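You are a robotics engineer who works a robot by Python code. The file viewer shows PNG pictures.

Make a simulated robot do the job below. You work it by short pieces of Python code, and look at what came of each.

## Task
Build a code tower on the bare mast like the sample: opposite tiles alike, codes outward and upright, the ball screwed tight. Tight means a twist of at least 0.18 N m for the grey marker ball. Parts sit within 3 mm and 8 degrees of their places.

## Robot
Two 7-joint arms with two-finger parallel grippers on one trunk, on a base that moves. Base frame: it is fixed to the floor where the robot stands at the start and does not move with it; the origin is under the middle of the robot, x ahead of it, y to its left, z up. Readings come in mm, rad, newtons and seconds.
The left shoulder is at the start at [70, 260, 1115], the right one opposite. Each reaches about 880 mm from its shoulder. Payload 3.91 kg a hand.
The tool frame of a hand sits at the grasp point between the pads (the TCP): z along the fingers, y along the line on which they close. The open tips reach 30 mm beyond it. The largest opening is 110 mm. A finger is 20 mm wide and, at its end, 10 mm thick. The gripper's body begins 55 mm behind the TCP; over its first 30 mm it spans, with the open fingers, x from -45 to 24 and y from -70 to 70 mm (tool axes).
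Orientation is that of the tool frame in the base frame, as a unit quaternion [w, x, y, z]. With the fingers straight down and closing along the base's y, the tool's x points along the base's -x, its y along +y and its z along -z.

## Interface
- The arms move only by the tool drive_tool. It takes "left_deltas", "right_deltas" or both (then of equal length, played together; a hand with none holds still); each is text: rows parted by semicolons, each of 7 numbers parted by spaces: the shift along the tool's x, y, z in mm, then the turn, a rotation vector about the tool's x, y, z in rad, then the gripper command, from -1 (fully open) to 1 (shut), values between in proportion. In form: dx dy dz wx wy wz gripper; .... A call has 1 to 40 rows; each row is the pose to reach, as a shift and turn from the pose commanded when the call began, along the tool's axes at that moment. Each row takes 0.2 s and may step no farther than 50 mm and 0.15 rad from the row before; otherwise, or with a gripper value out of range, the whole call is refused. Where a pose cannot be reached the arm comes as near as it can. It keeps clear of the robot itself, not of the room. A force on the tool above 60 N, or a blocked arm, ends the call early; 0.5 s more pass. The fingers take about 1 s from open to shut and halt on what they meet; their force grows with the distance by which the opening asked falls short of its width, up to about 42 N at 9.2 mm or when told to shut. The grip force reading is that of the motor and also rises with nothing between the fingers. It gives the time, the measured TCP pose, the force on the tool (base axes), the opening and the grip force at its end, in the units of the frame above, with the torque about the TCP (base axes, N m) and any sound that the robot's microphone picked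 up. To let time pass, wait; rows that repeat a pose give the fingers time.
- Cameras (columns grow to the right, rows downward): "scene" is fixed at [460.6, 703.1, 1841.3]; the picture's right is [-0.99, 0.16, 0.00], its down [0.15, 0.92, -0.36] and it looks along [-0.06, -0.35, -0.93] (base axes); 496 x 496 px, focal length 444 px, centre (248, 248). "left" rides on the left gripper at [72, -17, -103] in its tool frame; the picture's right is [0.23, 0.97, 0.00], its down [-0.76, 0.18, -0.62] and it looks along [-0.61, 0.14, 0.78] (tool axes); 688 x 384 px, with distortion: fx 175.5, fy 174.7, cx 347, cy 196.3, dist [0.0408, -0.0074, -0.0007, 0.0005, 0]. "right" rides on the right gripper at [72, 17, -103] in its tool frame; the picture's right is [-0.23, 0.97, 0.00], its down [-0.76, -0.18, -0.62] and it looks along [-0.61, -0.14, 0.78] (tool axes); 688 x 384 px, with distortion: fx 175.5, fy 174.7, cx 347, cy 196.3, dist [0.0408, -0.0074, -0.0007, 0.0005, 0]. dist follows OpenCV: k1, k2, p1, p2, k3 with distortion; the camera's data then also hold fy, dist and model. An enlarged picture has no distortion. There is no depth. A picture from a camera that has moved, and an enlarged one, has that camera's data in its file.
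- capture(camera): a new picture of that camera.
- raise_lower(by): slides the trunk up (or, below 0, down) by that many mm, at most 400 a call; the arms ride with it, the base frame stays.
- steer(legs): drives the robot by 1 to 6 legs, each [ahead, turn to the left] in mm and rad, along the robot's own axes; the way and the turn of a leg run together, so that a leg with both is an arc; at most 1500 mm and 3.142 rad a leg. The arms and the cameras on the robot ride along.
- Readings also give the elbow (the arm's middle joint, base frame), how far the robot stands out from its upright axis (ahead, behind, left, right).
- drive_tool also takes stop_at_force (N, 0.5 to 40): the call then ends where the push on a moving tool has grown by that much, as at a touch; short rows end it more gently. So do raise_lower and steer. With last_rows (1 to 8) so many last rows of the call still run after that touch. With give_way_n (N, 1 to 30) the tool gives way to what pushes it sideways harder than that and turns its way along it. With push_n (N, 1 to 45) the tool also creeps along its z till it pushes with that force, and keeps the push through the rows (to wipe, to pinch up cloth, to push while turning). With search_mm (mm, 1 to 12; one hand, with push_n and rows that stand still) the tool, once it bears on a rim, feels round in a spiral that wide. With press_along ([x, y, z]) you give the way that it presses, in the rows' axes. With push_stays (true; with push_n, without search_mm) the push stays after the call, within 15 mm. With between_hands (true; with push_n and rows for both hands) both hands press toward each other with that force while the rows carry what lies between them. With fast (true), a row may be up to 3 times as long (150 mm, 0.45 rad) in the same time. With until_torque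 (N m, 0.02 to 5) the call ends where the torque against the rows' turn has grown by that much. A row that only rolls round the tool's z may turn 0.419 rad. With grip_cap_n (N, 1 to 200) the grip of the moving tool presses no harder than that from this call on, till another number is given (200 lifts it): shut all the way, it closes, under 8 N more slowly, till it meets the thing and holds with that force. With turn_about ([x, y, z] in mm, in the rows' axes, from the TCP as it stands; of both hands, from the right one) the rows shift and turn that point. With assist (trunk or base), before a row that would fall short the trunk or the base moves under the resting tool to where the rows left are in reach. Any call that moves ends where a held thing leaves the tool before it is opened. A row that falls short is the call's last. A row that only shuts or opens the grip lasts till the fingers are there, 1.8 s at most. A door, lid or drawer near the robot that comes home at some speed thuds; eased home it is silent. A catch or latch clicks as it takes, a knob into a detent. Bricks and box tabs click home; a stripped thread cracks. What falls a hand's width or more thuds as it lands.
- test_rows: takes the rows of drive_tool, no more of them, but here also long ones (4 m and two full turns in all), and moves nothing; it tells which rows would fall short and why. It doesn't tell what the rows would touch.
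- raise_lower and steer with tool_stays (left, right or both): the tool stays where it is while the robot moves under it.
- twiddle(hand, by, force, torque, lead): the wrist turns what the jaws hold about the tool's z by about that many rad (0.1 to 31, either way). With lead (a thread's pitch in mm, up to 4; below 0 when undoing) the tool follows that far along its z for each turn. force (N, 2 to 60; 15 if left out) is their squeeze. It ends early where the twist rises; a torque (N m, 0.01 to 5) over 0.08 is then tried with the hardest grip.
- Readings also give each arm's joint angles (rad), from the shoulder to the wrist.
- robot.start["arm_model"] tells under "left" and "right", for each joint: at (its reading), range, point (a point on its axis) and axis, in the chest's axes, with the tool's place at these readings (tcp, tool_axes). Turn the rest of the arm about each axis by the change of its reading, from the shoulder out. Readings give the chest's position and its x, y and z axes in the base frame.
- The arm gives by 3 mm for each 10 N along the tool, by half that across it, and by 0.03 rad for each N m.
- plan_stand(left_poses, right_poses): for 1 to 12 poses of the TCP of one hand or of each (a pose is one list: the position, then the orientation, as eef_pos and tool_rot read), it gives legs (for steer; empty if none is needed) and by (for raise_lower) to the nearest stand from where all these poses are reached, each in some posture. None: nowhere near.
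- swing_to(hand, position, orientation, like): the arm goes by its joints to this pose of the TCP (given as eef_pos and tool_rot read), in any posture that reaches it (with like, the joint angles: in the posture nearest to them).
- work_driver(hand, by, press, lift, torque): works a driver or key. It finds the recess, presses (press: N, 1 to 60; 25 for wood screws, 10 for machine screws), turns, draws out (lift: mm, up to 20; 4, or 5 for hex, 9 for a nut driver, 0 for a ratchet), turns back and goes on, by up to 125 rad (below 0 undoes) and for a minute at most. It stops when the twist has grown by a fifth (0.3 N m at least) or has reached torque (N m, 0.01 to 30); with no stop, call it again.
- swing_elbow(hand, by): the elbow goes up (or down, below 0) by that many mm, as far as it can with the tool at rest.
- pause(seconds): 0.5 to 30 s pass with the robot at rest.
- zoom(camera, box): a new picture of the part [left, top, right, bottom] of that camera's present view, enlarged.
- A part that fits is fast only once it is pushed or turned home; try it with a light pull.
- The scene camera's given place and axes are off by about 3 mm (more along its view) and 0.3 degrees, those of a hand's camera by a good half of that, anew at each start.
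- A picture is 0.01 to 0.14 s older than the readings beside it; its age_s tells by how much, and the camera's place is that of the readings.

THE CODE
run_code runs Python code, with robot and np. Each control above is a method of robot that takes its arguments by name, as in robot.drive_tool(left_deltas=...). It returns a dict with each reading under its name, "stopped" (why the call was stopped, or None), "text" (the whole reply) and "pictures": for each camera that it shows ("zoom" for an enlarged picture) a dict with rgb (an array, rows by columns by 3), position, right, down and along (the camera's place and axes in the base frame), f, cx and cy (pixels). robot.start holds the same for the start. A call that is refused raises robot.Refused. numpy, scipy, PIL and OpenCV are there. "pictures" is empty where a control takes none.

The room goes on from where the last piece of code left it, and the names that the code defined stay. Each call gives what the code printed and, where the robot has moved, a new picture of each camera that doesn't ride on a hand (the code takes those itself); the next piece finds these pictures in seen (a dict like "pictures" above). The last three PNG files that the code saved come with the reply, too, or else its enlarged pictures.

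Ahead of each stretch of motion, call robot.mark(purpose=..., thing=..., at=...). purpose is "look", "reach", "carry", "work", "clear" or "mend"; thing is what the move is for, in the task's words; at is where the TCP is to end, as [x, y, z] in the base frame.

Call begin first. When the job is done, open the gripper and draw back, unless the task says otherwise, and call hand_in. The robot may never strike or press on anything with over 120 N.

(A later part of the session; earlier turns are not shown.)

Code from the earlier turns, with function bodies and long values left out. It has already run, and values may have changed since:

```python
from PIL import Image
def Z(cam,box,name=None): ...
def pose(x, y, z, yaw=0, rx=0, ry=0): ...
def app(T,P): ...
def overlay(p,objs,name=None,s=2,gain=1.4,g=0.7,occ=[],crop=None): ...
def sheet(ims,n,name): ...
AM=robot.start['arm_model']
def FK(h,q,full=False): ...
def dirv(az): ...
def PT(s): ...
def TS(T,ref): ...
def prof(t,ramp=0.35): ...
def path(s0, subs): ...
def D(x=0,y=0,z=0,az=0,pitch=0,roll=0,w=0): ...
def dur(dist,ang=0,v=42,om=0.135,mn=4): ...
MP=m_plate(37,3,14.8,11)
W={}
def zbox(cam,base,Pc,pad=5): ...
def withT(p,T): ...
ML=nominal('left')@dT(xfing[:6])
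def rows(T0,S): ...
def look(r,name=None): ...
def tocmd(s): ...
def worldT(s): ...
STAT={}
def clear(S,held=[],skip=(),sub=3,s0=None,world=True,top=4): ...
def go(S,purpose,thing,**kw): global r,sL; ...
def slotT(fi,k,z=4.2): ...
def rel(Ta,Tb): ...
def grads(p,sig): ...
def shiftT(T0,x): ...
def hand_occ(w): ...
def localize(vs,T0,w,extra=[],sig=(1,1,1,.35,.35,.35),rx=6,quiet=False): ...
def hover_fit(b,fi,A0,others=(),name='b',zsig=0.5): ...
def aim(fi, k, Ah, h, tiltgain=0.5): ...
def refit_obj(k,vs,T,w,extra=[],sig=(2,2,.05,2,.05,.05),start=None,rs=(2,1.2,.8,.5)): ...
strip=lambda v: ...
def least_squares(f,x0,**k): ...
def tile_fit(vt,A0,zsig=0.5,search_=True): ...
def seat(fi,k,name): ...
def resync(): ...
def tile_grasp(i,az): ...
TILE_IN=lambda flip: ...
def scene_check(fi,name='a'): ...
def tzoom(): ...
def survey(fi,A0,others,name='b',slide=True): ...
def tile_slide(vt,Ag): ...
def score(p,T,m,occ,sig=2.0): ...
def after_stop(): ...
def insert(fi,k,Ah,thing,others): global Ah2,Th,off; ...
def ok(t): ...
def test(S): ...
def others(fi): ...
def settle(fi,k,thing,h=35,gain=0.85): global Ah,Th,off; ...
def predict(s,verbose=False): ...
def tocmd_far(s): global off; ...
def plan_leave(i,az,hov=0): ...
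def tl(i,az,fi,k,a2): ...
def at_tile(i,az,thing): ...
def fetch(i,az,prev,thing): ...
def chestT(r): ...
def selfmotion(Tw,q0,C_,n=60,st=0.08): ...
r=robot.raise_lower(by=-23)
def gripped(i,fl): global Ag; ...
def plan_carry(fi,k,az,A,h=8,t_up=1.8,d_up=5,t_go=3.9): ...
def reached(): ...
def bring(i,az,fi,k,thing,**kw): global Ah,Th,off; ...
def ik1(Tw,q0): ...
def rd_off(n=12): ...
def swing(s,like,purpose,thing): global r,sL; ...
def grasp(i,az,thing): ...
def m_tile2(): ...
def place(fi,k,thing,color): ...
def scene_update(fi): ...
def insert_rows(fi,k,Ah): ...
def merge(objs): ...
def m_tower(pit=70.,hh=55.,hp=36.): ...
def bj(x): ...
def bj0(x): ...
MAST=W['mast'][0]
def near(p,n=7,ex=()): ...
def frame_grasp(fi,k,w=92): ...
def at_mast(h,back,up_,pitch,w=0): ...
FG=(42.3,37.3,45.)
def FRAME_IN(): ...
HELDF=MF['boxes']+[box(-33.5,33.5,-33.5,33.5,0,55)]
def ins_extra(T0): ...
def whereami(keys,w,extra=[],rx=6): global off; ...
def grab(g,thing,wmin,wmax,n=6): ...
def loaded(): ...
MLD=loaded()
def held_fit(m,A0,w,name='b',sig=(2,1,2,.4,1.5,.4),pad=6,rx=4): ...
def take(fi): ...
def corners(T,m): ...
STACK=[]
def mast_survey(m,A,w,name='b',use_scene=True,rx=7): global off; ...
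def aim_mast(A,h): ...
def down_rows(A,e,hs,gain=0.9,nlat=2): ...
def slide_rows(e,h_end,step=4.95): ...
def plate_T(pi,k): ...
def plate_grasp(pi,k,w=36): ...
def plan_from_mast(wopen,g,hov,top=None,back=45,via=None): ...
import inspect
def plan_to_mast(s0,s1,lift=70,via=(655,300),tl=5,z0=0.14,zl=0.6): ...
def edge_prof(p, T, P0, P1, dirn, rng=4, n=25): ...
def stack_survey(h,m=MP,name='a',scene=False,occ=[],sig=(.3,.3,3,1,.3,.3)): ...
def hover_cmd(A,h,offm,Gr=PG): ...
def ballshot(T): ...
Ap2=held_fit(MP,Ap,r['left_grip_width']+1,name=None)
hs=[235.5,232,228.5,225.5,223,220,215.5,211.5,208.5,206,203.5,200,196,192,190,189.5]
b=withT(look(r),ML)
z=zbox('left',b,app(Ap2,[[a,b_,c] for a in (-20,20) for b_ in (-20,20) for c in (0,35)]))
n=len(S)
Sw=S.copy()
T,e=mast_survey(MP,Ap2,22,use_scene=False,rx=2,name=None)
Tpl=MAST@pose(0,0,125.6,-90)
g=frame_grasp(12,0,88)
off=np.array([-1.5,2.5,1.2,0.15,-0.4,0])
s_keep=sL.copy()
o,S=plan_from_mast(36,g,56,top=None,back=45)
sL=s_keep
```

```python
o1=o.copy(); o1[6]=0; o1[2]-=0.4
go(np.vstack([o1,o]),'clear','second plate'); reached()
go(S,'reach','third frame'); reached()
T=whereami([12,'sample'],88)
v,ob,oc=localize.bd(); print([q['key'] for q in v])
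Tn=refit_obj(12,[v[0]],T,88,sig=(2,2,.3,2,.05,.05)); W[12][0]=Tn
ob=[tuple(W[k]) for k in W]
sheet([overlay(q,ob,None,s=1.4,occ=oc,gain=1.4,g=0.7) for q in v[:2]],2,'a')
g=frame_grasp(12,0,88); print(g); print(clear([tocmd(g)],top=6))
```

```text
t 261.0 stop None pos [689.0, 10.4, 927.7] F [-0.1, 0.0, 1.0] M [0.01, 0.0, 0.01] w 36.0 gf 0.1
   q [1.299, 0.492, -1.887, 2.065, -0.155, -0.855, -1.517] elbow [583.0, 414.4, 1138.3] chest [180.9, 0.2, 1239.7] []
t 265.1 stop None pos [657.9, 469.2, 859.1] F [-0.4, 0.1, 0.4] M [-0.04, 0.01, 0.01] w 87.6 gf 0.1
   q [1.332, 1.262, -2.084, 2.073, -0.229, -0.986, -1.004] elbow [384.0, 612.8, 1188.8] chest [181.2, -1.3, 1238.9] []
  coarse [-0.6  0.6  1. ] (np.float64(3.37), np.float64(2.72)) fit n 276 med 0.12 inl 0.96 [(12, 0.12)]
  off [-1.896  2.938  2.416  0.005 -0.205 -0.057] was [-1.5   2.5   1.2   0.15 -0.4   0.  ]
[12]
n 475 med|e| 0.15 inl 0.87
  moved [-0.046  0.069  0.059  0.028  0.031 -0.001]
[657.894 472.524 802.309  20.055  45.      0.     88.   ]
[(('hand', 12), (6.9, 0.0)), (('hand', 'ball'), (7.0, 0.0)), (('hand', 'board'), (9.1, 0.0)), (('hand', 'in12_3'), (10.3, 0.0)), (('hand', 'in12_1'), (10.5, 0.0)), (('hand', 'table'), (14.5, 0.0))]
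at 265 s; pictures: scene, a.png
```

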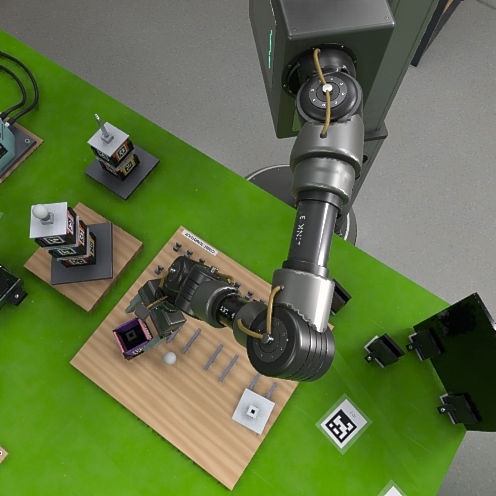

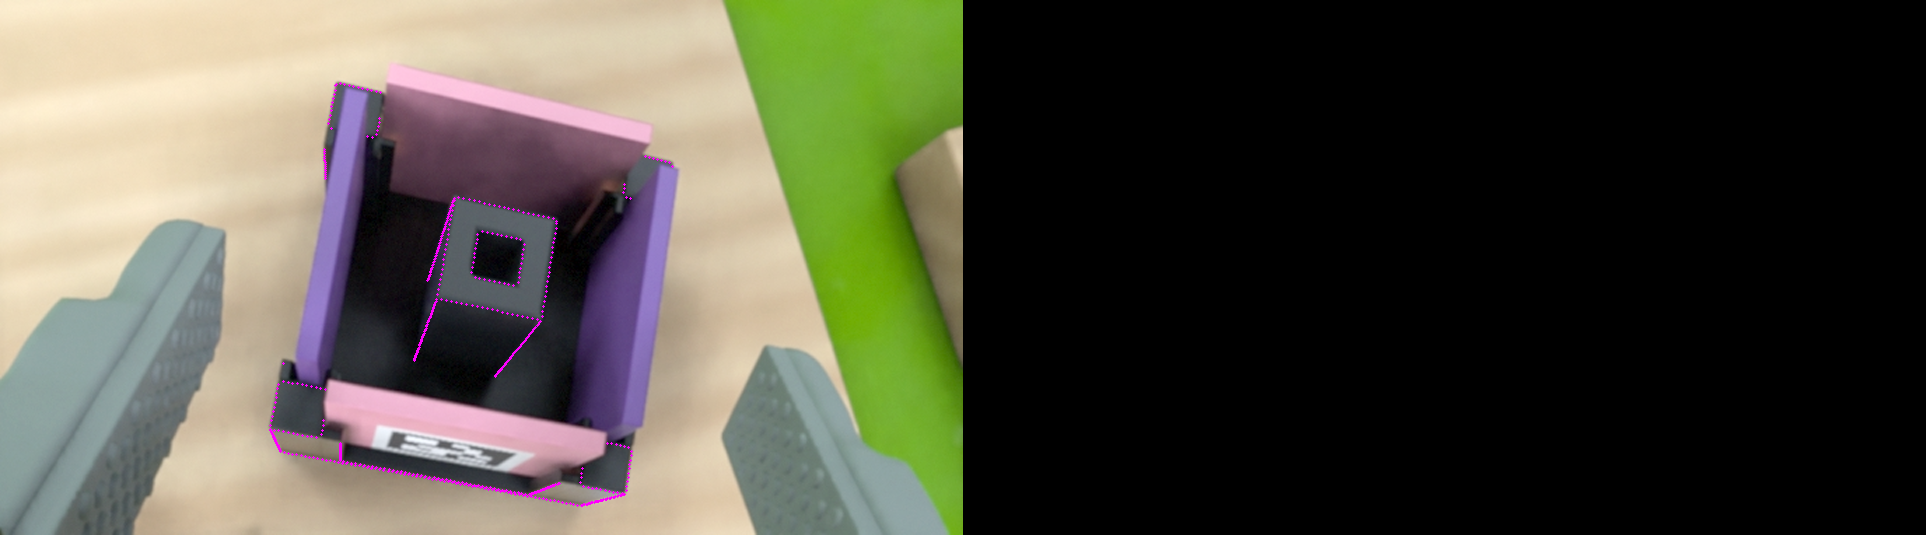

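```python
off[2]=1.7
grab(g,'third frame',70,76)
A12=held_fit(MLD,FRAME_IN(),r['left_grip_width']+1,name='b'); print(rel(FRAME_IN(),A12))
take(12)
OFFM=[-0.8,2.2,0.6,0.15,-0.35,0.08]
hv=hover_cmd(A12,240,OFFM,FG); print(hv)
S=plan_to_mast(sL,hv,lift=70,via=(636,270),tl=5,z0=0.12,zl=0.6)
Sw=S.copy(); Sw[:,6]=74
print(np.round(S[:,:4],1)); c=clear(Sw,held=[(A12,HELDF)],top=10); print(c); test(S)
```

```text
[(('hand', 12), (6.9, 2.3)), (('hand', 'ball'), (7.0, 5.0)), (('hand', 'board'), (9.1, 5.0)), (('hand', 'in12_3'), (10.2, 1.3))]
t 267.5 stop None pos [656.8, 470.1, 802.2] F [0.7, 0.9, 0.3] M [-0.01, 0.0, -0.01] w 73.3 gf 42.0
   q [1.173, 1.171, -2.133, 1.943, 0.093, -0.979, -1.168] elbow [402.9, 600.2, 1157.7] chest [181.1, -1.5, 1238.9] []
  in hand [ 0.707 -0.198 -0.48   0.185  0.256 -0.171] sd [0.036 0.034 0.113 0.093 0.08  0.056] n 558 med 0.14 inl 0.86
[ 0.617 -0.133 -0.48   0.185  0.256 -0.171]
[ 671.772   29.548 1046.31   -43.655   45.106   -0.536    0.   ]
[[ 659.8  469.6  802.6   20.1]
 [ 659.8  469.6  814.3   20.1]
 [ 659.8  469.6  835.6   20.1]
 [ 659.5  468.7  856.9   19.9]
 [ 657.2  460.7  868.6   18.4]
 [ 652.   440.5  871.2   14.4]
 [ 645.7  410.1  877.4    8.5]
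 [ 640.6  376.4  893.8    1.8]
 [ 637.4  342.6  919.1   -4.8]
 [ 635.9  308.6  947.5  -11.5]
 [ 635.9  274.6  976.1  -18.2]
 [ 637.3  240.7 1004.3  -24.8]
 [ 640.   206.8 1028.   -31.5]
 [ 643.9  173.  1041.8  -37.6]
 [ 648.9  139.4 1046.1  -41.7]
 [ 654.8  105.9 1046.3  -43.4]
 [ 661.5   73.2 1046.3  -43.7]
 [ 667.5   47.1 1046.3  -43.7]
 [ 670.9   33.1 1046.3  -43.7]
 [ 671.8   29.6 1046.3  -43.7]
 [ 671.8   29.5 1046.3  -43.7]]
[(('load', 'board'), (1.3, 0.0)), (('load', 'table'), (6.8, 0.0)), (('hand', 'board'), (11.1, 0.0)), (('hand', 'ball'), (13.9, 0.0)), (('load', 'stud'), (15.1, 20.0)), (('hand', 'table'), (16.5, 0.0)), (('load', 'rail0'), (25.1, 0.3)), (('hand', 'rail0'), (25.7, 0.0)), (('load', 'ball'), (29.4, 2.0)), (('load', 'sample'), (48.3, 11.7))]
at 268 s; pictures: scene, b.png
```

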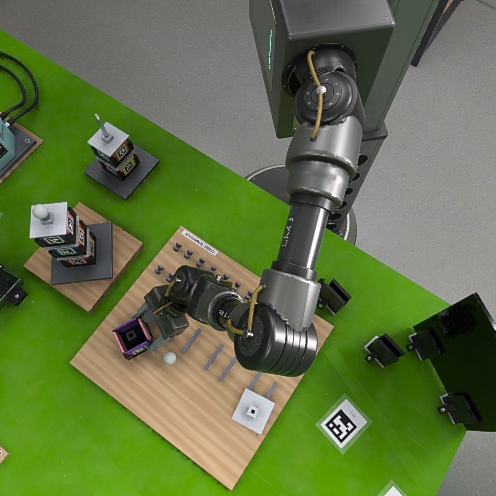

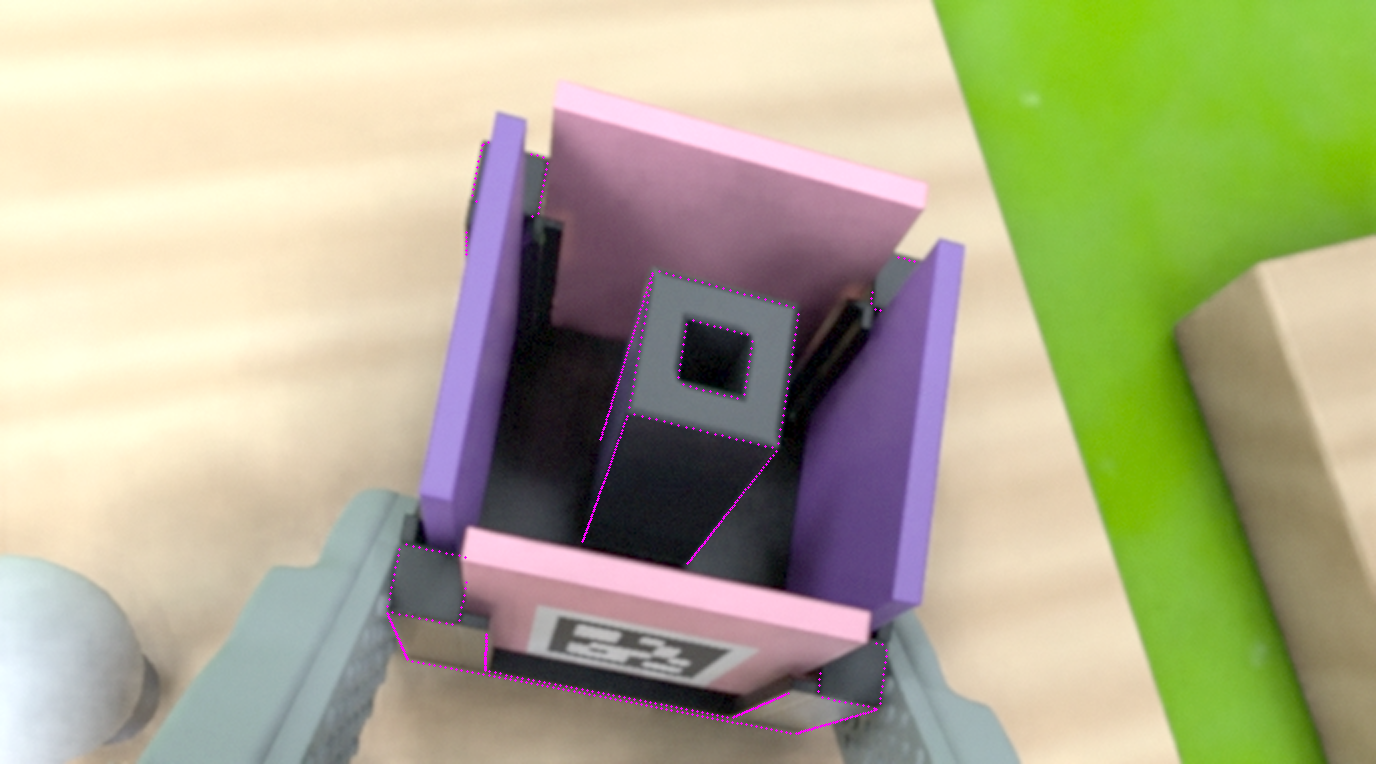

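```python
Tg_=worldT(sL); zb2=ballshot(Tg_)
go(S,'carry','third frame'); reached()
A12b=held_fit(MLD,A12,r['left_grip_width']+1,name=None); print(rel(A12,A12b))
off=np.array(OFFM); T,e=mast_survey(MLD,A12b,74,rx=4)
```

```text
t 272.3 stop None pos [669.1, 29.0, 1046.1] F [-0.7, -0.1, -1.9] M [0.0, 0.05, -0.02] w 73.3 gf 41.8
   q [1.993, 0.312, -2.119, 2.258, -0.593, -0.611, -0.593] elbow [594.2, 352.1, 1374.7] chest [180.8, -0.3, 1237.4] []
  in hand [ 0.321 -0.287 -0.017 -0.145 -0.356  0.263] sd [0.038 0.033 0.097 0.082 0.075 0.055] n 551 med 0.15 inl 0.83
[ 0.445 -0.338 -0.017 -0.145 -0.356  0.263]
  coarse [-0.5 -0.5  0. ] (np.float64(2.58), np.float64(2.56))
  n 2720 med 0.22 inl 0.74 [(0, 0, 387, 0.3), (0, 2, 166, 0.21), (0, 3, 86, 0.25), (0, 4, 143, 0.21), (0, 5, 315, 0.24), (1, 1, 476, 0.15), (2, 6, 253, 0.15), (3, 1, 570, 0.2), (4, 0, 50, 0.3), (4, 2, 73, 0.22), (4, 3, 76, 0.44), (4, 4, 80, 0.19), (4, 5, 32, 0.6), (5, 6, 13, 0.39)]
  off [-0.741  2.027 -0.279  0.208 -0.018  0.192] was [-0.8   2.2   0.6   0.15 -0.35  0.08]
on the mast axes [  0.424  -0.46  238.894  -0.332  -0.076   0.377]
at 272 s; pictures: scene, b.png
```

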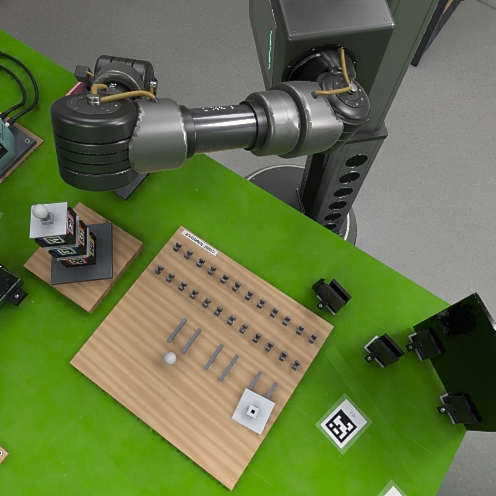

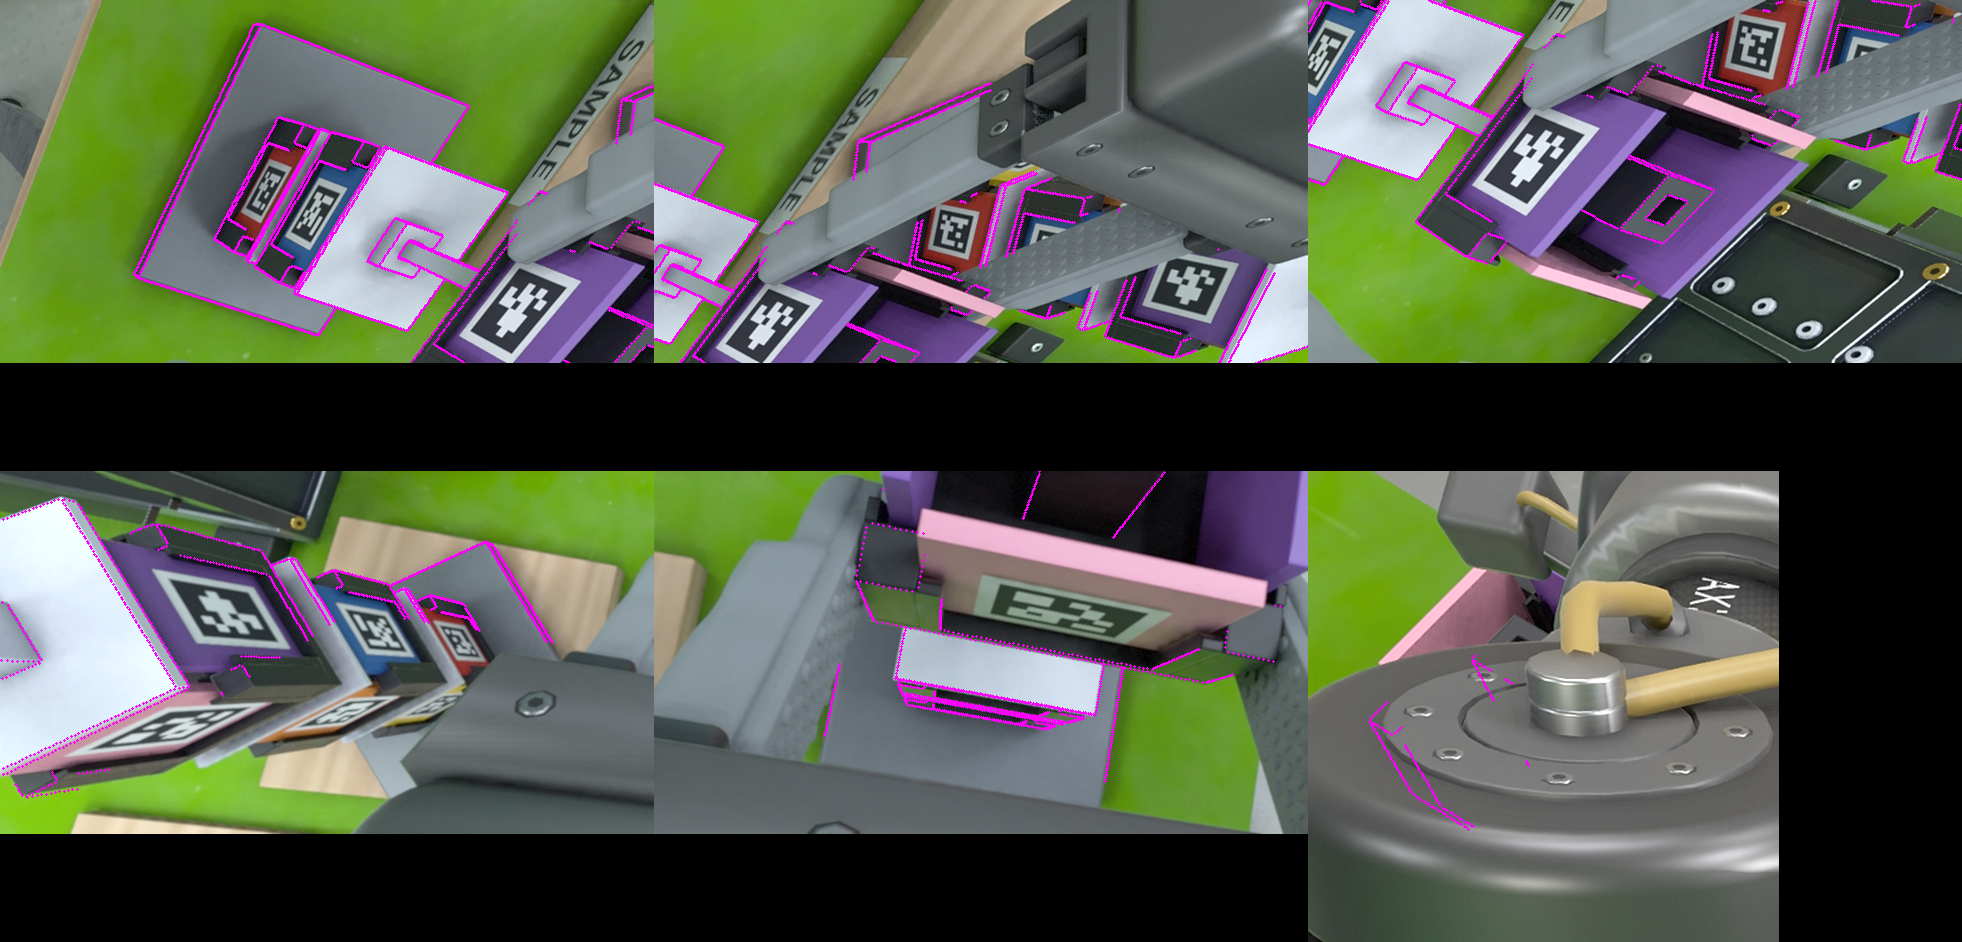

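```python
T,e=mast_survey(MLD,A12b,74,rx=2,use_scene=False,name=None)
assert np.hypot(e[0],e[1])<2
hs=[237,233.5,229.5,226,223,219.5,215,211,208,205.5,203,199.5,195.5,192,190.5,190]
S=down_rows(A12b,e,hs,gain=0.7,nlat=3); print(np.round(S[[0,2,-1]],2)); test(S)
go(S,'carry','third frame',stop_at_force=5); after_stop()
T,e=mast_survey(MLD,A12b,74,rx=2,name='b',use_scene=False); print(r['stopped'])
```

```text
coarse [0.1 0.1 0. ] (np.float64(3.17), np.float64(2.86))
  n 2713 med 0.22 inl 0.73 [(0, 0, 394, 0.29), (0, 2, 166, 0.22), (0, 3, 85, 0.24), (0, 4, 147, 0.22), (0, 5, 315, 0.22), (1, 1, 477, 0.16), (2, 6, 252, 0.17), (3, 1, 568, 0.23), (4, 0, 50, 0.25), (4, 2, 74, 0.18), (4, 3, 77, 0.46), (4, 4, 82, 0.19), (4, 5, 26, 0.42)]
  off [-0.631  2.176 -0.337  0.189 -0.009  0.198] was [-0.741  2.027 -0.279  0.208 -0.018  0.192]
on the mast axes [  0.405  -0.286 238.841  -0.353  -0.083   0.383]
[[ 671.77   29.66 1044.49  -43.74   45.09   -0.45    0.  ]
 [ 671.76   29.89 1037.03  -43.92   45.05   -0.29    0.  ]
 [ 671.76   29.89  997.53  -43.92   45.05   -0.29    0.  ]]
t 275.8 stop None pos [669.8, 29.2, 997.4] F [-0.2, 0.8, -1.5] M [0.02, 0.03, 0.02] w 73.3 gf 41.9
   q [1.848, 0.319, -2.159, 2.22, -0.51, -0.719, -0.747] elbow [610.4, 357.0, 1327.3] chest [181.5, -0.7, 1240.4] []
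  coarse [-0.6  0.1  2. ] (np.float64(3.15), np.float64(3.12))
  n 2399 med 0.24 inl 0.68 [(0, 0, 343, 0.25), (0, 2, 162, 0.26), (0, 3, 86, 0.26), (0, 4, 142, 0.31), (0, 5, 193, 0.19), (1, 1, 412, 0.15), (2, 6, 271, 0.16), (3, 1, 510, 0.55), (4, 0, 38, 0.27), (4, 2, 77, 0.14), (4, 3, 37, 0.52), (4, 4, 96, 0.11), (4, 5, 32, 0.44)]
  off [-0.714  2.548  0.555 -0.001 -0.262 -0.009] was [-0.631  2.176 -0.337  0.189 -0.009  0.198]
on the mast axes [  0.009  -0.006 191.148  -0.068  -0.338  -0.093]
None
at 276 s; pictures: scene, b.png
```

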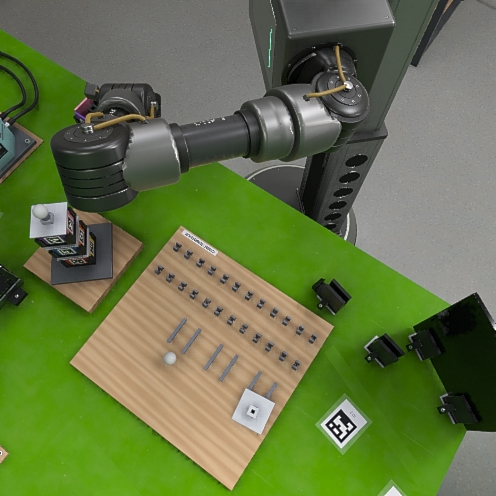

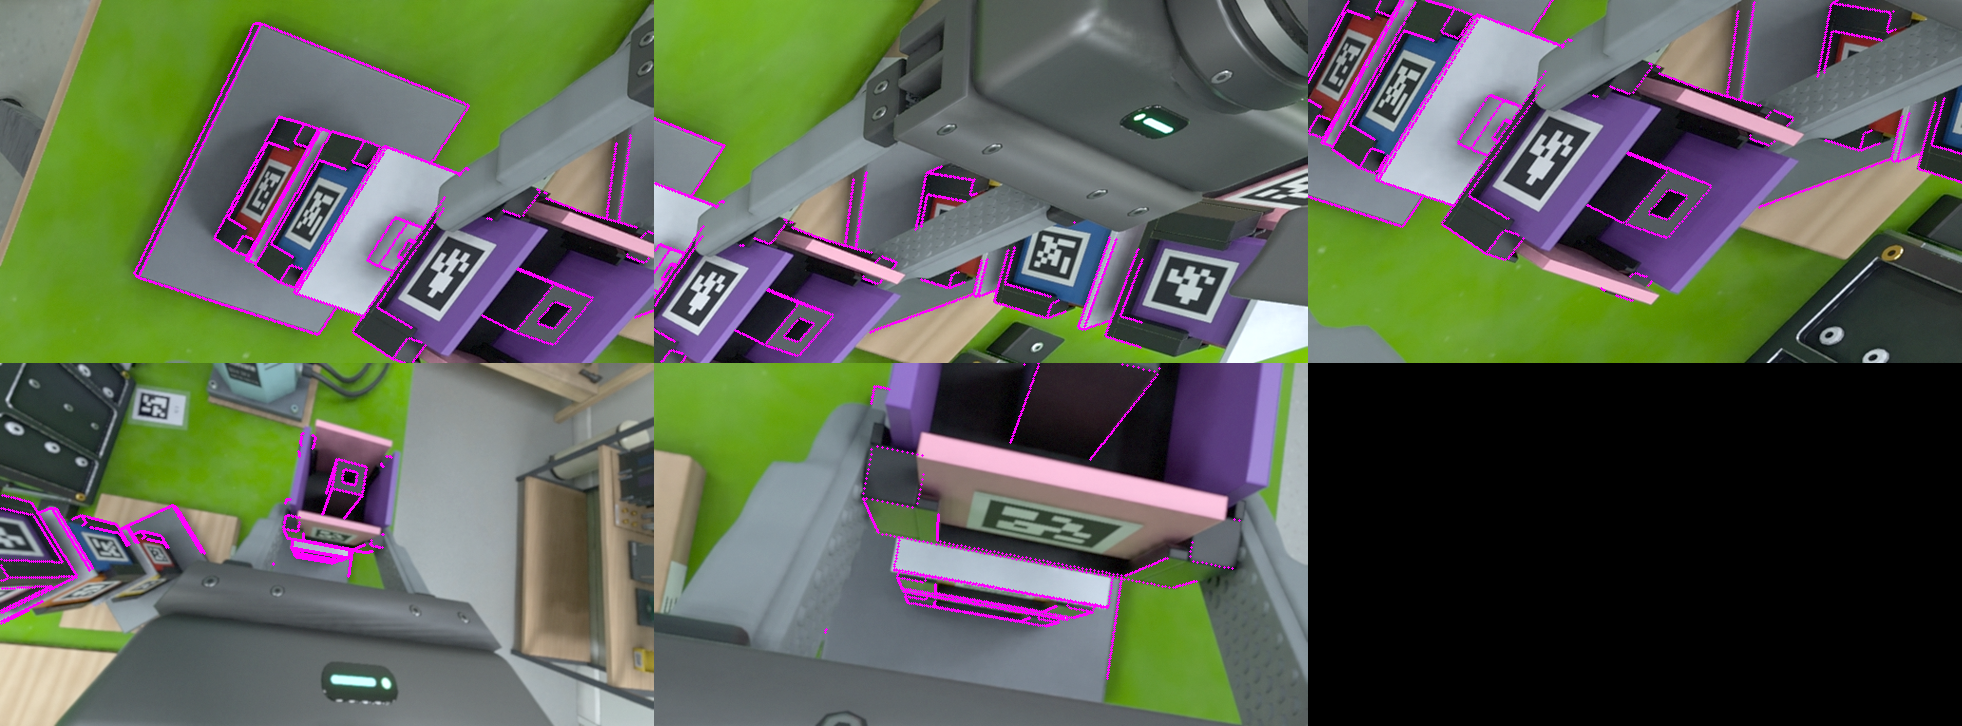

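```python
S=slide_rows(e,140.4); Sw=S.copy(); Sw[:,6]=74; print(len(S),clear(Sw,top=5)); test(S)
go(S,'carry','third frame',stop_at_force=9); after_stop()
T,e=mast_survey(MLD,A12b,74,use_scene=False,rx=2)
```

```text
14 [(('hand', 's3'), (20.1, 13.0)), (('hand', 's2'), (23.6, 13.0)), (('hand', 'mast'), (34.3, 1.7))]
t 278.9 stop None pos [670.7, 29.1, 946.3] F [-0.7, 0.6, -0.6] M [0.02, 0.03, -0.03] w 73.3 gf 41.5
   q [1.7, 0.332, -2.194, 2.154, -0.389, -0.785, -0.925] elbow [614.6, 359.8, 1268.0] chest [181.3, -0.6, 1240.8] []
  coarse [ 0.1 -0.6  1. ] (np.float64(3.16), np.float64(3.06))
  n 2226 med 0.25 inl 0.72 [(0, 0, 337, 0.28), (0, 2, 166, 0.19), (0, 3, 85, 0.28), (0, 4, 145, 0.23), (0, 5, 110, 0.21), (1, 1, 348, 0.25), (2, 6, 275, 0.17), (3, 1, 375, 0.48), (4, 0, 46, 0.11), (4, 2, 89, 0.21), (4, 3, 66, 0.36), (4, 4, 110, 0.09), (4, 5, 74, 0.25)]
  off [-0.339  2.294  1.222  0.009 -0.374 -0.068] was [-0.714  2.548  0.555 -0.001 -0.262 -0.009]
on the mast axes [  0.503   0.081 140.123   0.016  -0.411  -0.152]
at 279 s; pictures: scene, b.png
```

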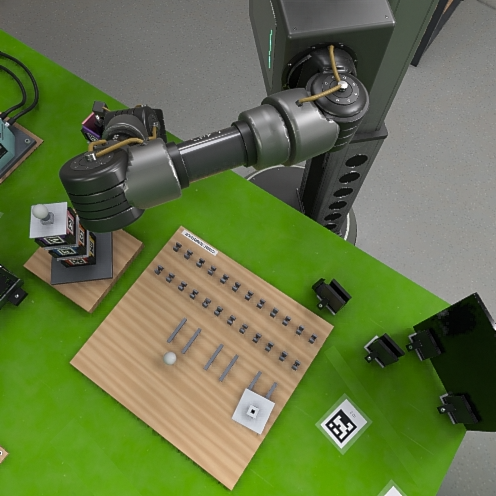

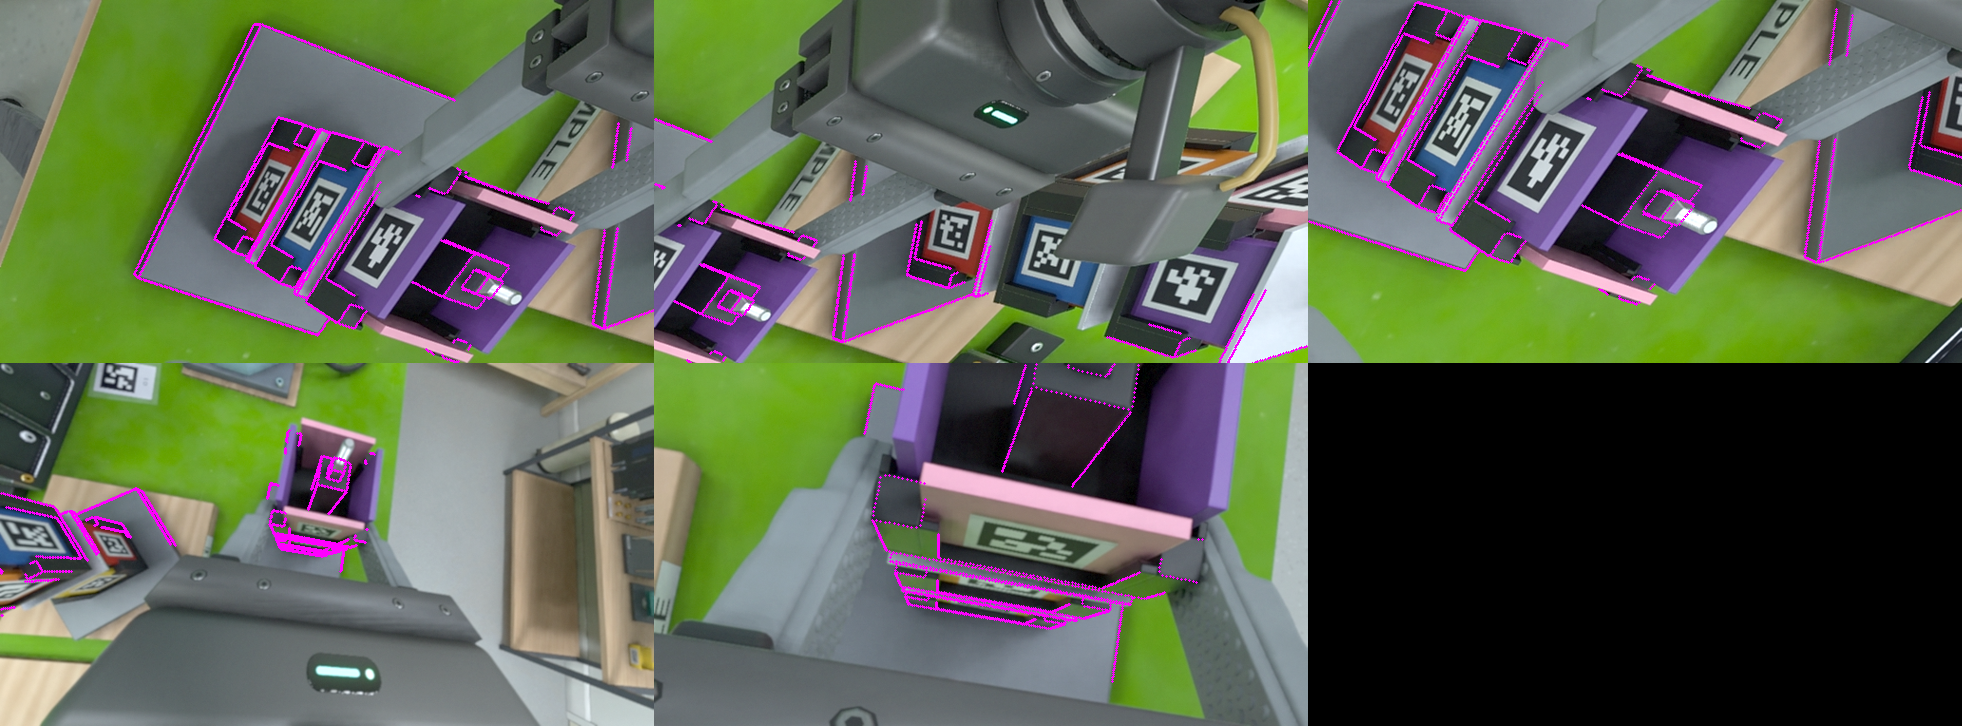

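```python
Tf=MAST@pose(0,0,140.2,-90); STACK.append((Tf,MLD)); STAT['s4']=[Tf,HELDF]
off=np.array([-1.5,2.5,1.0,0.2,-0.4,0.05])
C_=chestT(r) if len(inspect.signature(chestT).parameters) else chestT()
for k in (3,0):
    g=plate_grasp(17,k); o,S=plan_from_mast(88,g,30,top=None,back=45)
    q=np.array(r['left_joint angles']); out=[]
    for s in S:
        q=ik1(PT(s),q); E_,Ps_,_=FK('left',q,True); out.append(np.r_[q,app(C_,Ps_[3]).ravel(),app(C_,Ps_[5]).ravel()])
    print(k,len(S),np.round(g,1)); print(np.round(np.array(out)[[0,len(S)//2,-4,-1]],2)); print(clear(S,s0=o,top=5))
    print(robot.test_rows(left_deltas=rows(PT(sL),np.vstack([o,S,tocmd(g)])))['text'])
zz=Z('scene',[300,240,496,480]); 
```

```text
3 25 [437.8 704.2 801.  -35.8  53.8  -7.3  36. ]
[[   1.7     0.34   -2.2     2.16   -0.39   -0.78   -0.93  615.36  363.07 1270.97  573.8   125.16 1081.77]
 [   2.06    1.85   -2.47    2.33   -0.52   -0.06   -1.93  187.53  629.7  1179.57  432.12  486.58 1070.97]
 [   2.49    2.01   -2.57    0.96   -1.26    0.7    -3.    182.33  609.75 1108.96  320.29  783.55  959.15]
 [   2.49    2.03   -2.57    0.95   -1.25    0.69   -3.    180.19  607.72 1104.79  316.9   782.7   953.58]]
[(('hand', 's4'), (6.8, 1.3)), (('hand', 17), (19.8, 24.0)), (('hand', 's3'), (21.6, 0.0)), (('hand', 's2'), (25.9, 0.0)), (('hand', 'mast'), (41.6, 0.0))]
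left hand would fall short: row 9, 10, 11, 23, 24, 25, 26, 27 (row 9: joint 3, 4 at its end (1 is at the shoulder); short by 20.0 mm and 0.0 rad; another posture of the arm reaches the last pose; with assist the robot looks for a place from which the rows are in reach)
0 24 [441.5 682.2 802.6  54.1  47.7   1.2  36. ]
[[   1.7     0.34   -2.2     2.16   -0.39   -0.78   -0.93  615.36  363.07 1270.97  573.8   125.16 1081.77]
 [  -0.81    1.49   -0.09    2.51    0.29   -1.06   -1.81  247.04  637.32 1195.36  405.8   409.11 1061.25]
 [  -1.12    1.04    0.44    2.05    0.01   -0.96   -1.47  100.68  593.08 1136.49  363.44  556.13  974.01]
 [  -1.08    1.04    0.39    2.      0.04   -0.94   -1.47  103.65  592.1  1129.39  363.4   564.85  960.36]]
[(('hand', 's4'), (6.8, 1.3)), (('hand', 17), (20.6, 24.0)), (('hand', 's3'), (21.6, 0.0)), (('hand', 's2'), (25.9, 0.0)), (('hand', 'mast'), (41.6, 0.0))]
left hand would fall short: row 8, 9, 10, 11, 12, 13, 14, 15, 16, 17, 18, 19, 20, 21, 22, 23, 24, 25, 26 (row 8: joint 4 at its end (1 is at the shoulder); short by 35.0 mm and 0.087 rad; another posture of the arm reaches the last pose; with assist the robot looks for a place from which the rows are in reach)
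at 279 s; pictures: scene, 1117_zoom.png
```

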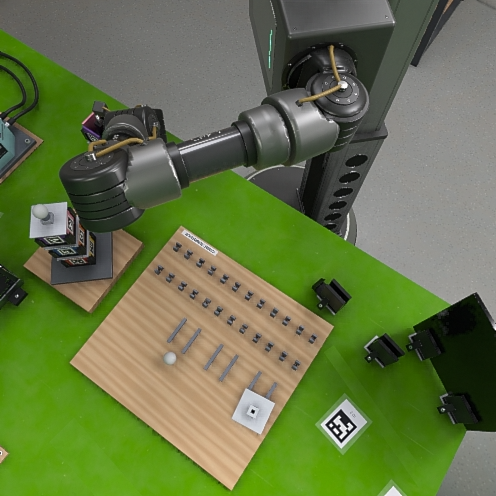

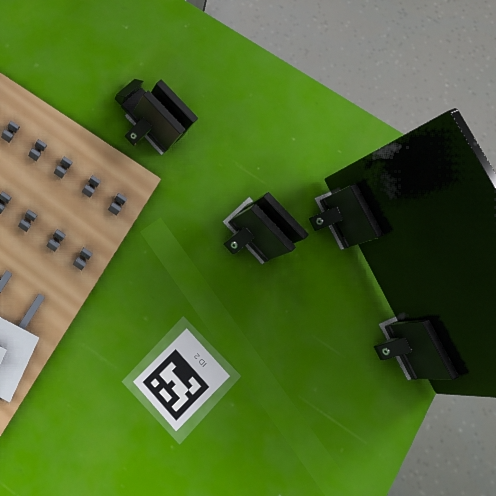

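```python
print([np.round(x,2) for x in AM['left']['range']])
def plate_in(p):
    pr=np.radians(p); xc=np.interp(p,[0,15,30,55],[-10,-6,-2,3.1]); tip=np.array([xc+10*np.cos(pr),4.6+10*np.sin(pr)]); tcp=tip-30*np.array([np.sin(pr),-np.cos(pr)])
    return np.linalg.inv(PT(np.array([tcp[0],0,tcp[1],0,p,0,0]))),(-tcp[0],tcp[1],p)
print(np.round(plate_in(55)[0],2),plate_in(55)[1])
def plate_grasp2(pi,k,p,w=36):
    T=plate_T(pi,k)@np.linalg.inv(plate_in(p)[0]); x=plate_T(pi,k)[:3,0]; az=np.degrees(np.arctan2(x[1],x[0])); return np.r_[TS(T,[0,0,0,az,p,0]),w]
def bez(P,m=200):
    P=np.array(P,float); u=np.linspace(0,1,m)[:,None]; n=len(P)-1
    from math import comb
    return sum(comb(n,i)*(1-u)**(n-i)*u**i*P[i] for i in range(n+1))
def plan_from_mast2(wopen,g,hov,via,back=45,rise=None,v=37,zt=(0.2,0.8),rt=(0,1),ww=4.5):
    o=sL.copy(); o[6]=wopen; hv=tocmd(g+D(z=hov)); d=hv-o; bk=-dirv(sL[3])*back; rise=back*0.8 if rise is None else rise
    P=np.array([o[:2]+bk[:2],via,hv[:2]]); Bz=bez([P[0],2*P[1]-(P[0]+P[2])/2,P[2]]); Ls=np.r_[0,np.cumsum(np.linalg.norm(np.diff(Bz,axis=0),axis=1))]
    n=dur(Ls[-1],np.linalg.norm(d[3:6])/(rt[1]-rt[0]),v=v)
    S=path(o,[(0,5,D(bk[0],bk[1],rise)),(2.5+n*rt[0],n*(rt[1]-rt[0]),d*[0,0,0,1,1,1,0]),(ww,6,D(w=d[6])),(2.5+n*zt[0],n*zt[1]+1,D(z=d[2]-rise)),(2.5,n,D())])
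    s=prof((np.arange(1,len(S)+1)-2.5)/n,min(.5,3/n))*Ls[-1]; S[:,0]+=np.interp(s,Ls,Bz[:,0])-Bz[0,0]; S[:,1]+=np.interp(s,Ls,Bz[:,1])-Bz[0,1]
    return o,S
for k in (3,0):
  for p in (55,40,25,10):
    g=plate_grasp2(17,k,p); o,S=plan_from_mast2(88,g,30,(615,400),zt=(0.05,0.95))
    t=robot.test_rows(left_deltas=rows(PT(sL),np.vstack([o,S,tocmd(g)])))['text']
    print(k,p,np.round(g,1),len(S),rows.mx,t[:200])
```

```text
[array([-1.15,  2.97]), array([-0.4 ,  2.57]), array([-2.57,  2.57]), array([0.03, 2.51]), array([-1.47,  1.47]), array([-2.01,  2.01]), array([-3.,  3.])]
[[  0.57   0.     0.82 -15.55]
 [ -0.    -1.    -0.    -0.  ]
 [  0.82   0.    -0.57  30.1 ]
 [  0.     0.     0.     1.  ]] (np.float64(15.738796965159294), np.float64(29.9988135334213), 55)
3 55 [437.9 704.2 801.  -35.8  53.8  -7.3  36. ] 26 [37.88, 0.013] every row is in reach
3 40 [441.6 702.1 804.9 -35.8  38.8  -7.3  36. ] 26 [37.844, 0.012] every row is in reach
3 25 [445.6 699.6 806.8 -35.8  23.8  -7.3  36. ] 26 [37.833, 0.023] every row is in reach
3 10 [449.  697.1 806.5 -35.8   8.8  -7.3  36. ] 25 [37.844, 0.036] every row is in reach
0 55 [441.5 682.3 802.6  54.1  47.7   1.2  36. ] 25 [37.91, 0.094] every row is in reach
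0 40 [444.3 686.  806.1  54.1  32.7   1.2  36. ] 25 [37.865, 0.095] every row is in reach
0 25 [447.2 689.9 807.5  54.1  17.7   1.2  36. ] 25 [37.845, 0.098] every row is in reach
0 10 [449.6 693.3 806.8  54.1   2.7   1.2  36. ] 25 [37.849, 0.102] every row is in reach
at 279 s; pictures: scene
```

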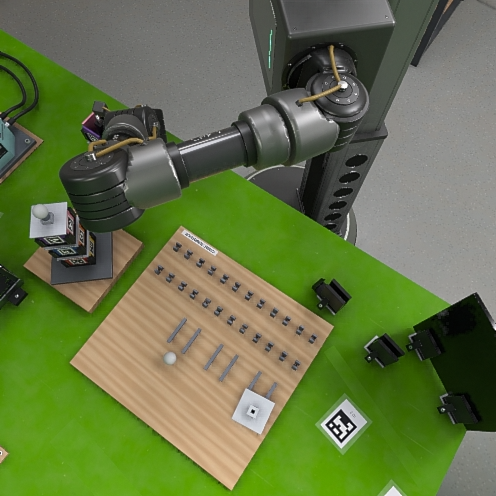

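```python
PIN,PG3=plate_in(35); print(PG3)
g=plate_grasp2(17,3,35); o,S=plan_from_mast2(88,g,30,(612,400),zt=(0.05,0.95))
q=np.array(r['left_joint angles']); out=[]
hv=hover_cmd(PIN,238,OFFM,PG3)
Sb=plan_to_mast(tocmd(g),hv,lift=60,via=(605,380),tl=4.4,z0=0.25,zl=0.5)
for s in np.vstack([S,Sb]):
    q=ik1(PT(s),q); E_,Ps_,_=FK('left',q,True); out.append(np.r_[q,app(C_,Ps_[3]).ravel(),app(C_,Ps_[5]).ravel()])
print(np.round(np.array(out)[::3],2)); print(np.round(S,1)); print(clear(S,s0=o,top=6)); print(clear([tocmd(g)],top=4))
print(robot.test_rows(left_deltas=rows(PT(sL),np.vstack([o,S[1::2],tocmd(g),Sb[2::2],Sb[-1]])))['text'])
```

```text
(np.float64(9.995772647641463), np.float64(34.910325692180216), 35)
[[   1.7     0.34   -2.2     2.16   -0.39   -0.78   -0.93  615.36  363.07 1270.97  573.8   125.16 1081.77]
 [   1.8     0.44   -2.21    2.33   -0.44   -0.81   -0.87  599.33  398.83 1301.72  545.94  163.08 1114.61]
 [   1.76    0.81   -2.25    2.34   -0.33   -0.63   -1.23  527.62  518.32 1274.66  552.54  262.53 1104.97]
 [   1.77    1.15   -2.32    2.27   -0.31   -0.37   -1.52  426.38  596.86 1255.45  548.07  370.31 1085.14]
 [   1.83    1.43   -2.38    2.12   -0.39   -0.09   -1.75  329.16  631.96 1238.74  528.44  476.13 1065.08]
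 [   1.88    1.64   -2.38    1.92   -0.54    0.17   -1.98  253.15  639.41 1218.25  493.65  577.71 1044.81]
 [   1.85    1.75   -2.34    1.66   -0.66    0.4    -2.22  212.08  636.62 1207.55  444.95  673.12 1024.3 ]
 [   1.78    1.75   -2.4     1.34   -0.68    0.65   -2.42  208.34  636.33 1208.84  385.88  759.31 1003.48]
 [   1.78    1.72   -2.5     1.25   -0.6     0.73   -2.43  216.61  637.12 1208.16  371.52  777.38  991.56]
 [   1.51    1.66   -2.46    1.25   -0.28    0.77   -2.24  236.19  639.09 1217.56  371.52  777.38  976.83]
 [   1.5     1.76   -2.14    1.38   -0.65    0.66   -2.38  204.21  636.96 1227.38  382.59  760.42 1021.41]
 [   1.56    1.74   -2.15    1.67   -0.59    0.41   -2.2   212.02  637.72 1224.16  431.27  678.19 1021.59]
 [   1.59    1.64   -2.19    1.9    -0.5     0.16   -2.02  251.39  639.67 1222.96  476.9   586.71 1026.31]
 [   1.66    1.51   -2.11    2.13   -0.6    -0.07   -1.77  302.03  636.49 1229.81  516.12  492.39 1075.08]
 [   1.79    1.27   -2.01    2.31   -0.76   -0.21   -1.39  387.77  614.18 1258.31  549.09  395.79 1143.23]
 [   1.88    0.94   -1.94    2.35   -0.85   -0.28   -1.01  487.63  550.09 1306.2   576.27  297.48 1192.55]
 [   1.88    0.61   -1.91    2.25   -0.87   -0.35   -0.78  565.49  454.12 1328.99  598.53  197.95 1197.55]
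 [   1.86    0.33   -1.88    2.09   -0.9    -0.36   -0.64  605.71  355.91 1337.14  614.89  103.47 1197.55]
 [   1.86    0.27   -1.87    2.04   -0.9    -0.36   -0.62  610.7   334.41 1337.56  617.91   82.44 1197.55]]
[[670.2  31.4 947.5 -43.9  45.   -0.3  88. ]
 [661.8  39.5 956.8 -43.9  45.   -0.3  88. ]
 [649.3  52.  970.8 -43.9  45.   -0.3  88. ]
 [642.1  69.6 980.  -43.8  44.9  -0.4  88. ]
 [643.   98.3 979.9 -43.5  44.4  -0.7  87.8]
 [645.2 134.9 974.3 -43.   43.8  -1.1  83.3]
 [645.9 171.8 966.5 -42.6  43.2  -1.5  70.5]
 [644.9 208.8 958.6 -42.2  42.6  -1.9  53.5]
 [642.3 245.7 950.6 -41.7  42.   -2.3  40.7]
 [638.  282.5 942.7 -41.3  41.4  -2.7  36.2]
 [632.  319.  934.7 -40.9  40.7  -3.1  36. ]
 [624.2 355.2 926.8 -40.4  40.1  -3.5  36. ]
 [614.7 390.9 918.8 -40.   39.5  -3.9  36. ]
 [603.5 426.2 910.9 -39.5  38.9  -4.3  36. ]
 [590.6 460.8 902.9 -39.1  38.3  -4.7  36. ]
 [576.  494.8 895.  -38.7  37.7  -5.   36. ]
 [559.9 528.1 887.  -38.2  37.   -5.4  36. ]
 [542.2 560.6 879.1 -37.8  36.4  -5.8  36. ]
 [523.2 592.4 871.1 -37.4  35.8  -6.2  36. ]
 [502.7 623.2 863.2 -36.9  35.2  -6.6  36. ]
 [481.1 653.2 855.2 -36.5  34.6  -7.   36. ]
 [459.8 680.3 847.3 -36.1  34.   -7.4  36. ]
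 [447.1 695.7 839.9 -35.8  33.7  -7.6  36. ]
 [444.5 698.8 835.6 -35.8  33.6  -7.7  36. ]
 [444.5 698.8 834.7 -35.8  33.6  -7.7  36. ]
 [444.5 698.8 834.7 -35.8  33.6  -7.7  36. ]]
[(('hand', 's4'), (6.8, 1.3)), (('hand', 17), (19.8, 25.0)), (('hand', 's3'), (21.6, 0.0)), (('hand', 's2'), (25.9, 0.0)), (('hand', 'mast'), (41.6, 0.0))]
[(('hand', 17), (1.6, 0.0)), (('hand', 'rail5'), (5.3, 0.0)), (('hand', 'board'), (7.0, 0.0)), (('hand', 'table'), (12.4, 0.0))]
every row is in reach
at 279 s; pictures: scene
```

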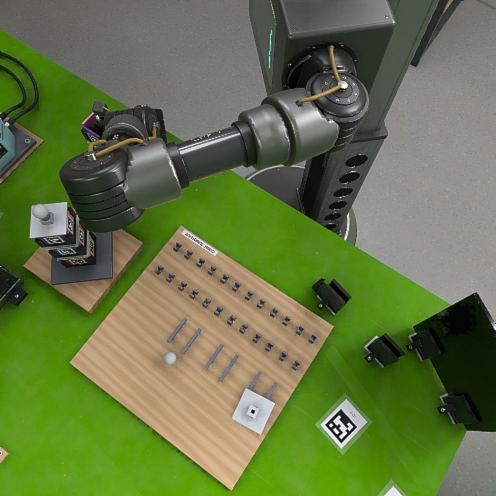

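```python
S=S[:-1]; test(np.vstack([o,S]))
go(o,'clear','third frame'); reached()
go(S,'reach','top plate'); reached()
T=whereami([17],36)
v,ob,oc=localize.bd(); print([q['key'] for q in v])
Tn=refit_obj(17,[v[0]],T,36,sig=(2,2,1,2,1,1)); print(rel(W[17][0],Tn)); W[17][0]=Tn
ob=[tuple(W[k]) for k in W]
zb3=ballshot(T)
sheet([overlay(v[0],ob,None,s=1.4,occ=oc,gain=1.4,g=0.7)]+([overlay(zb3,[],None,s=1.4)] if zb3 is not None else []),2,'a')
g=plate_grasp2(17,3,35); print(g,tocmd(g)); print(clear([tocmd(g)],top=5))
```

```text
t 279.7 stop None pos [670.7, 28.6, 946.1] F [-0.6, -0.2, 0.2] M [-0.02, 0.02, 0.04] w 88.3 gf 0.0
   q [1.7, 0.332, -2.194, 2.152, -0.391, -0.785, -0.925] elbow [615.9, 360.4, 1270.2] chest [181.4, -0.7, 1240.8] []
t 285.0 stop None pos [442.4, 699.0, 835.7] F [0.1, 0.3, -0.4] M [-0.03, -0.01, 0.04] w 36.4 gf 0.1
   q [1.403, 1.702, -2.248, 1.29, -0.419, 0.764, -2.316] elbow [219.8, 638.3, 1218.7] chest [181.8, 1.1, 1235.3] []
  coarse [0.  1.2 1. ] (np.float64(3.47), np.float64(2.74)) fit n 180 med 0.04 inl 0.95 [(17, 0.04)]
  off [-1.67   3.214  0.662  0.221 -0.35  -0.13 ] was [-1.5   2.5   1.    0.2  -0.4   0.05]
[17]
n 234 med|e| 0.04 inl 0.95
  moved [ 0.007  0.005  0.043  0.012 -0.024  0.052]
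[ 0.007  0.005  0.043 -0.024  0.052  0.012]
[442.999 701.311 805.759 -35.762  33.836  -7.314  36.   ] [444.669 698.097 805.097 -35.612  33.68   -7.698  36.   ]
[(('hand', 17), (1.6, 0.0)), (('hand', 'rail5'), (5.4, 0.0)), (('hand', 'board'), (7.0, 0.0)), (('hand', 'table'), (12.5, 0.0)), (('hand', 'rail4'), (27.9, 0.0))]
at 285 s; pictures: scene, a.png
```

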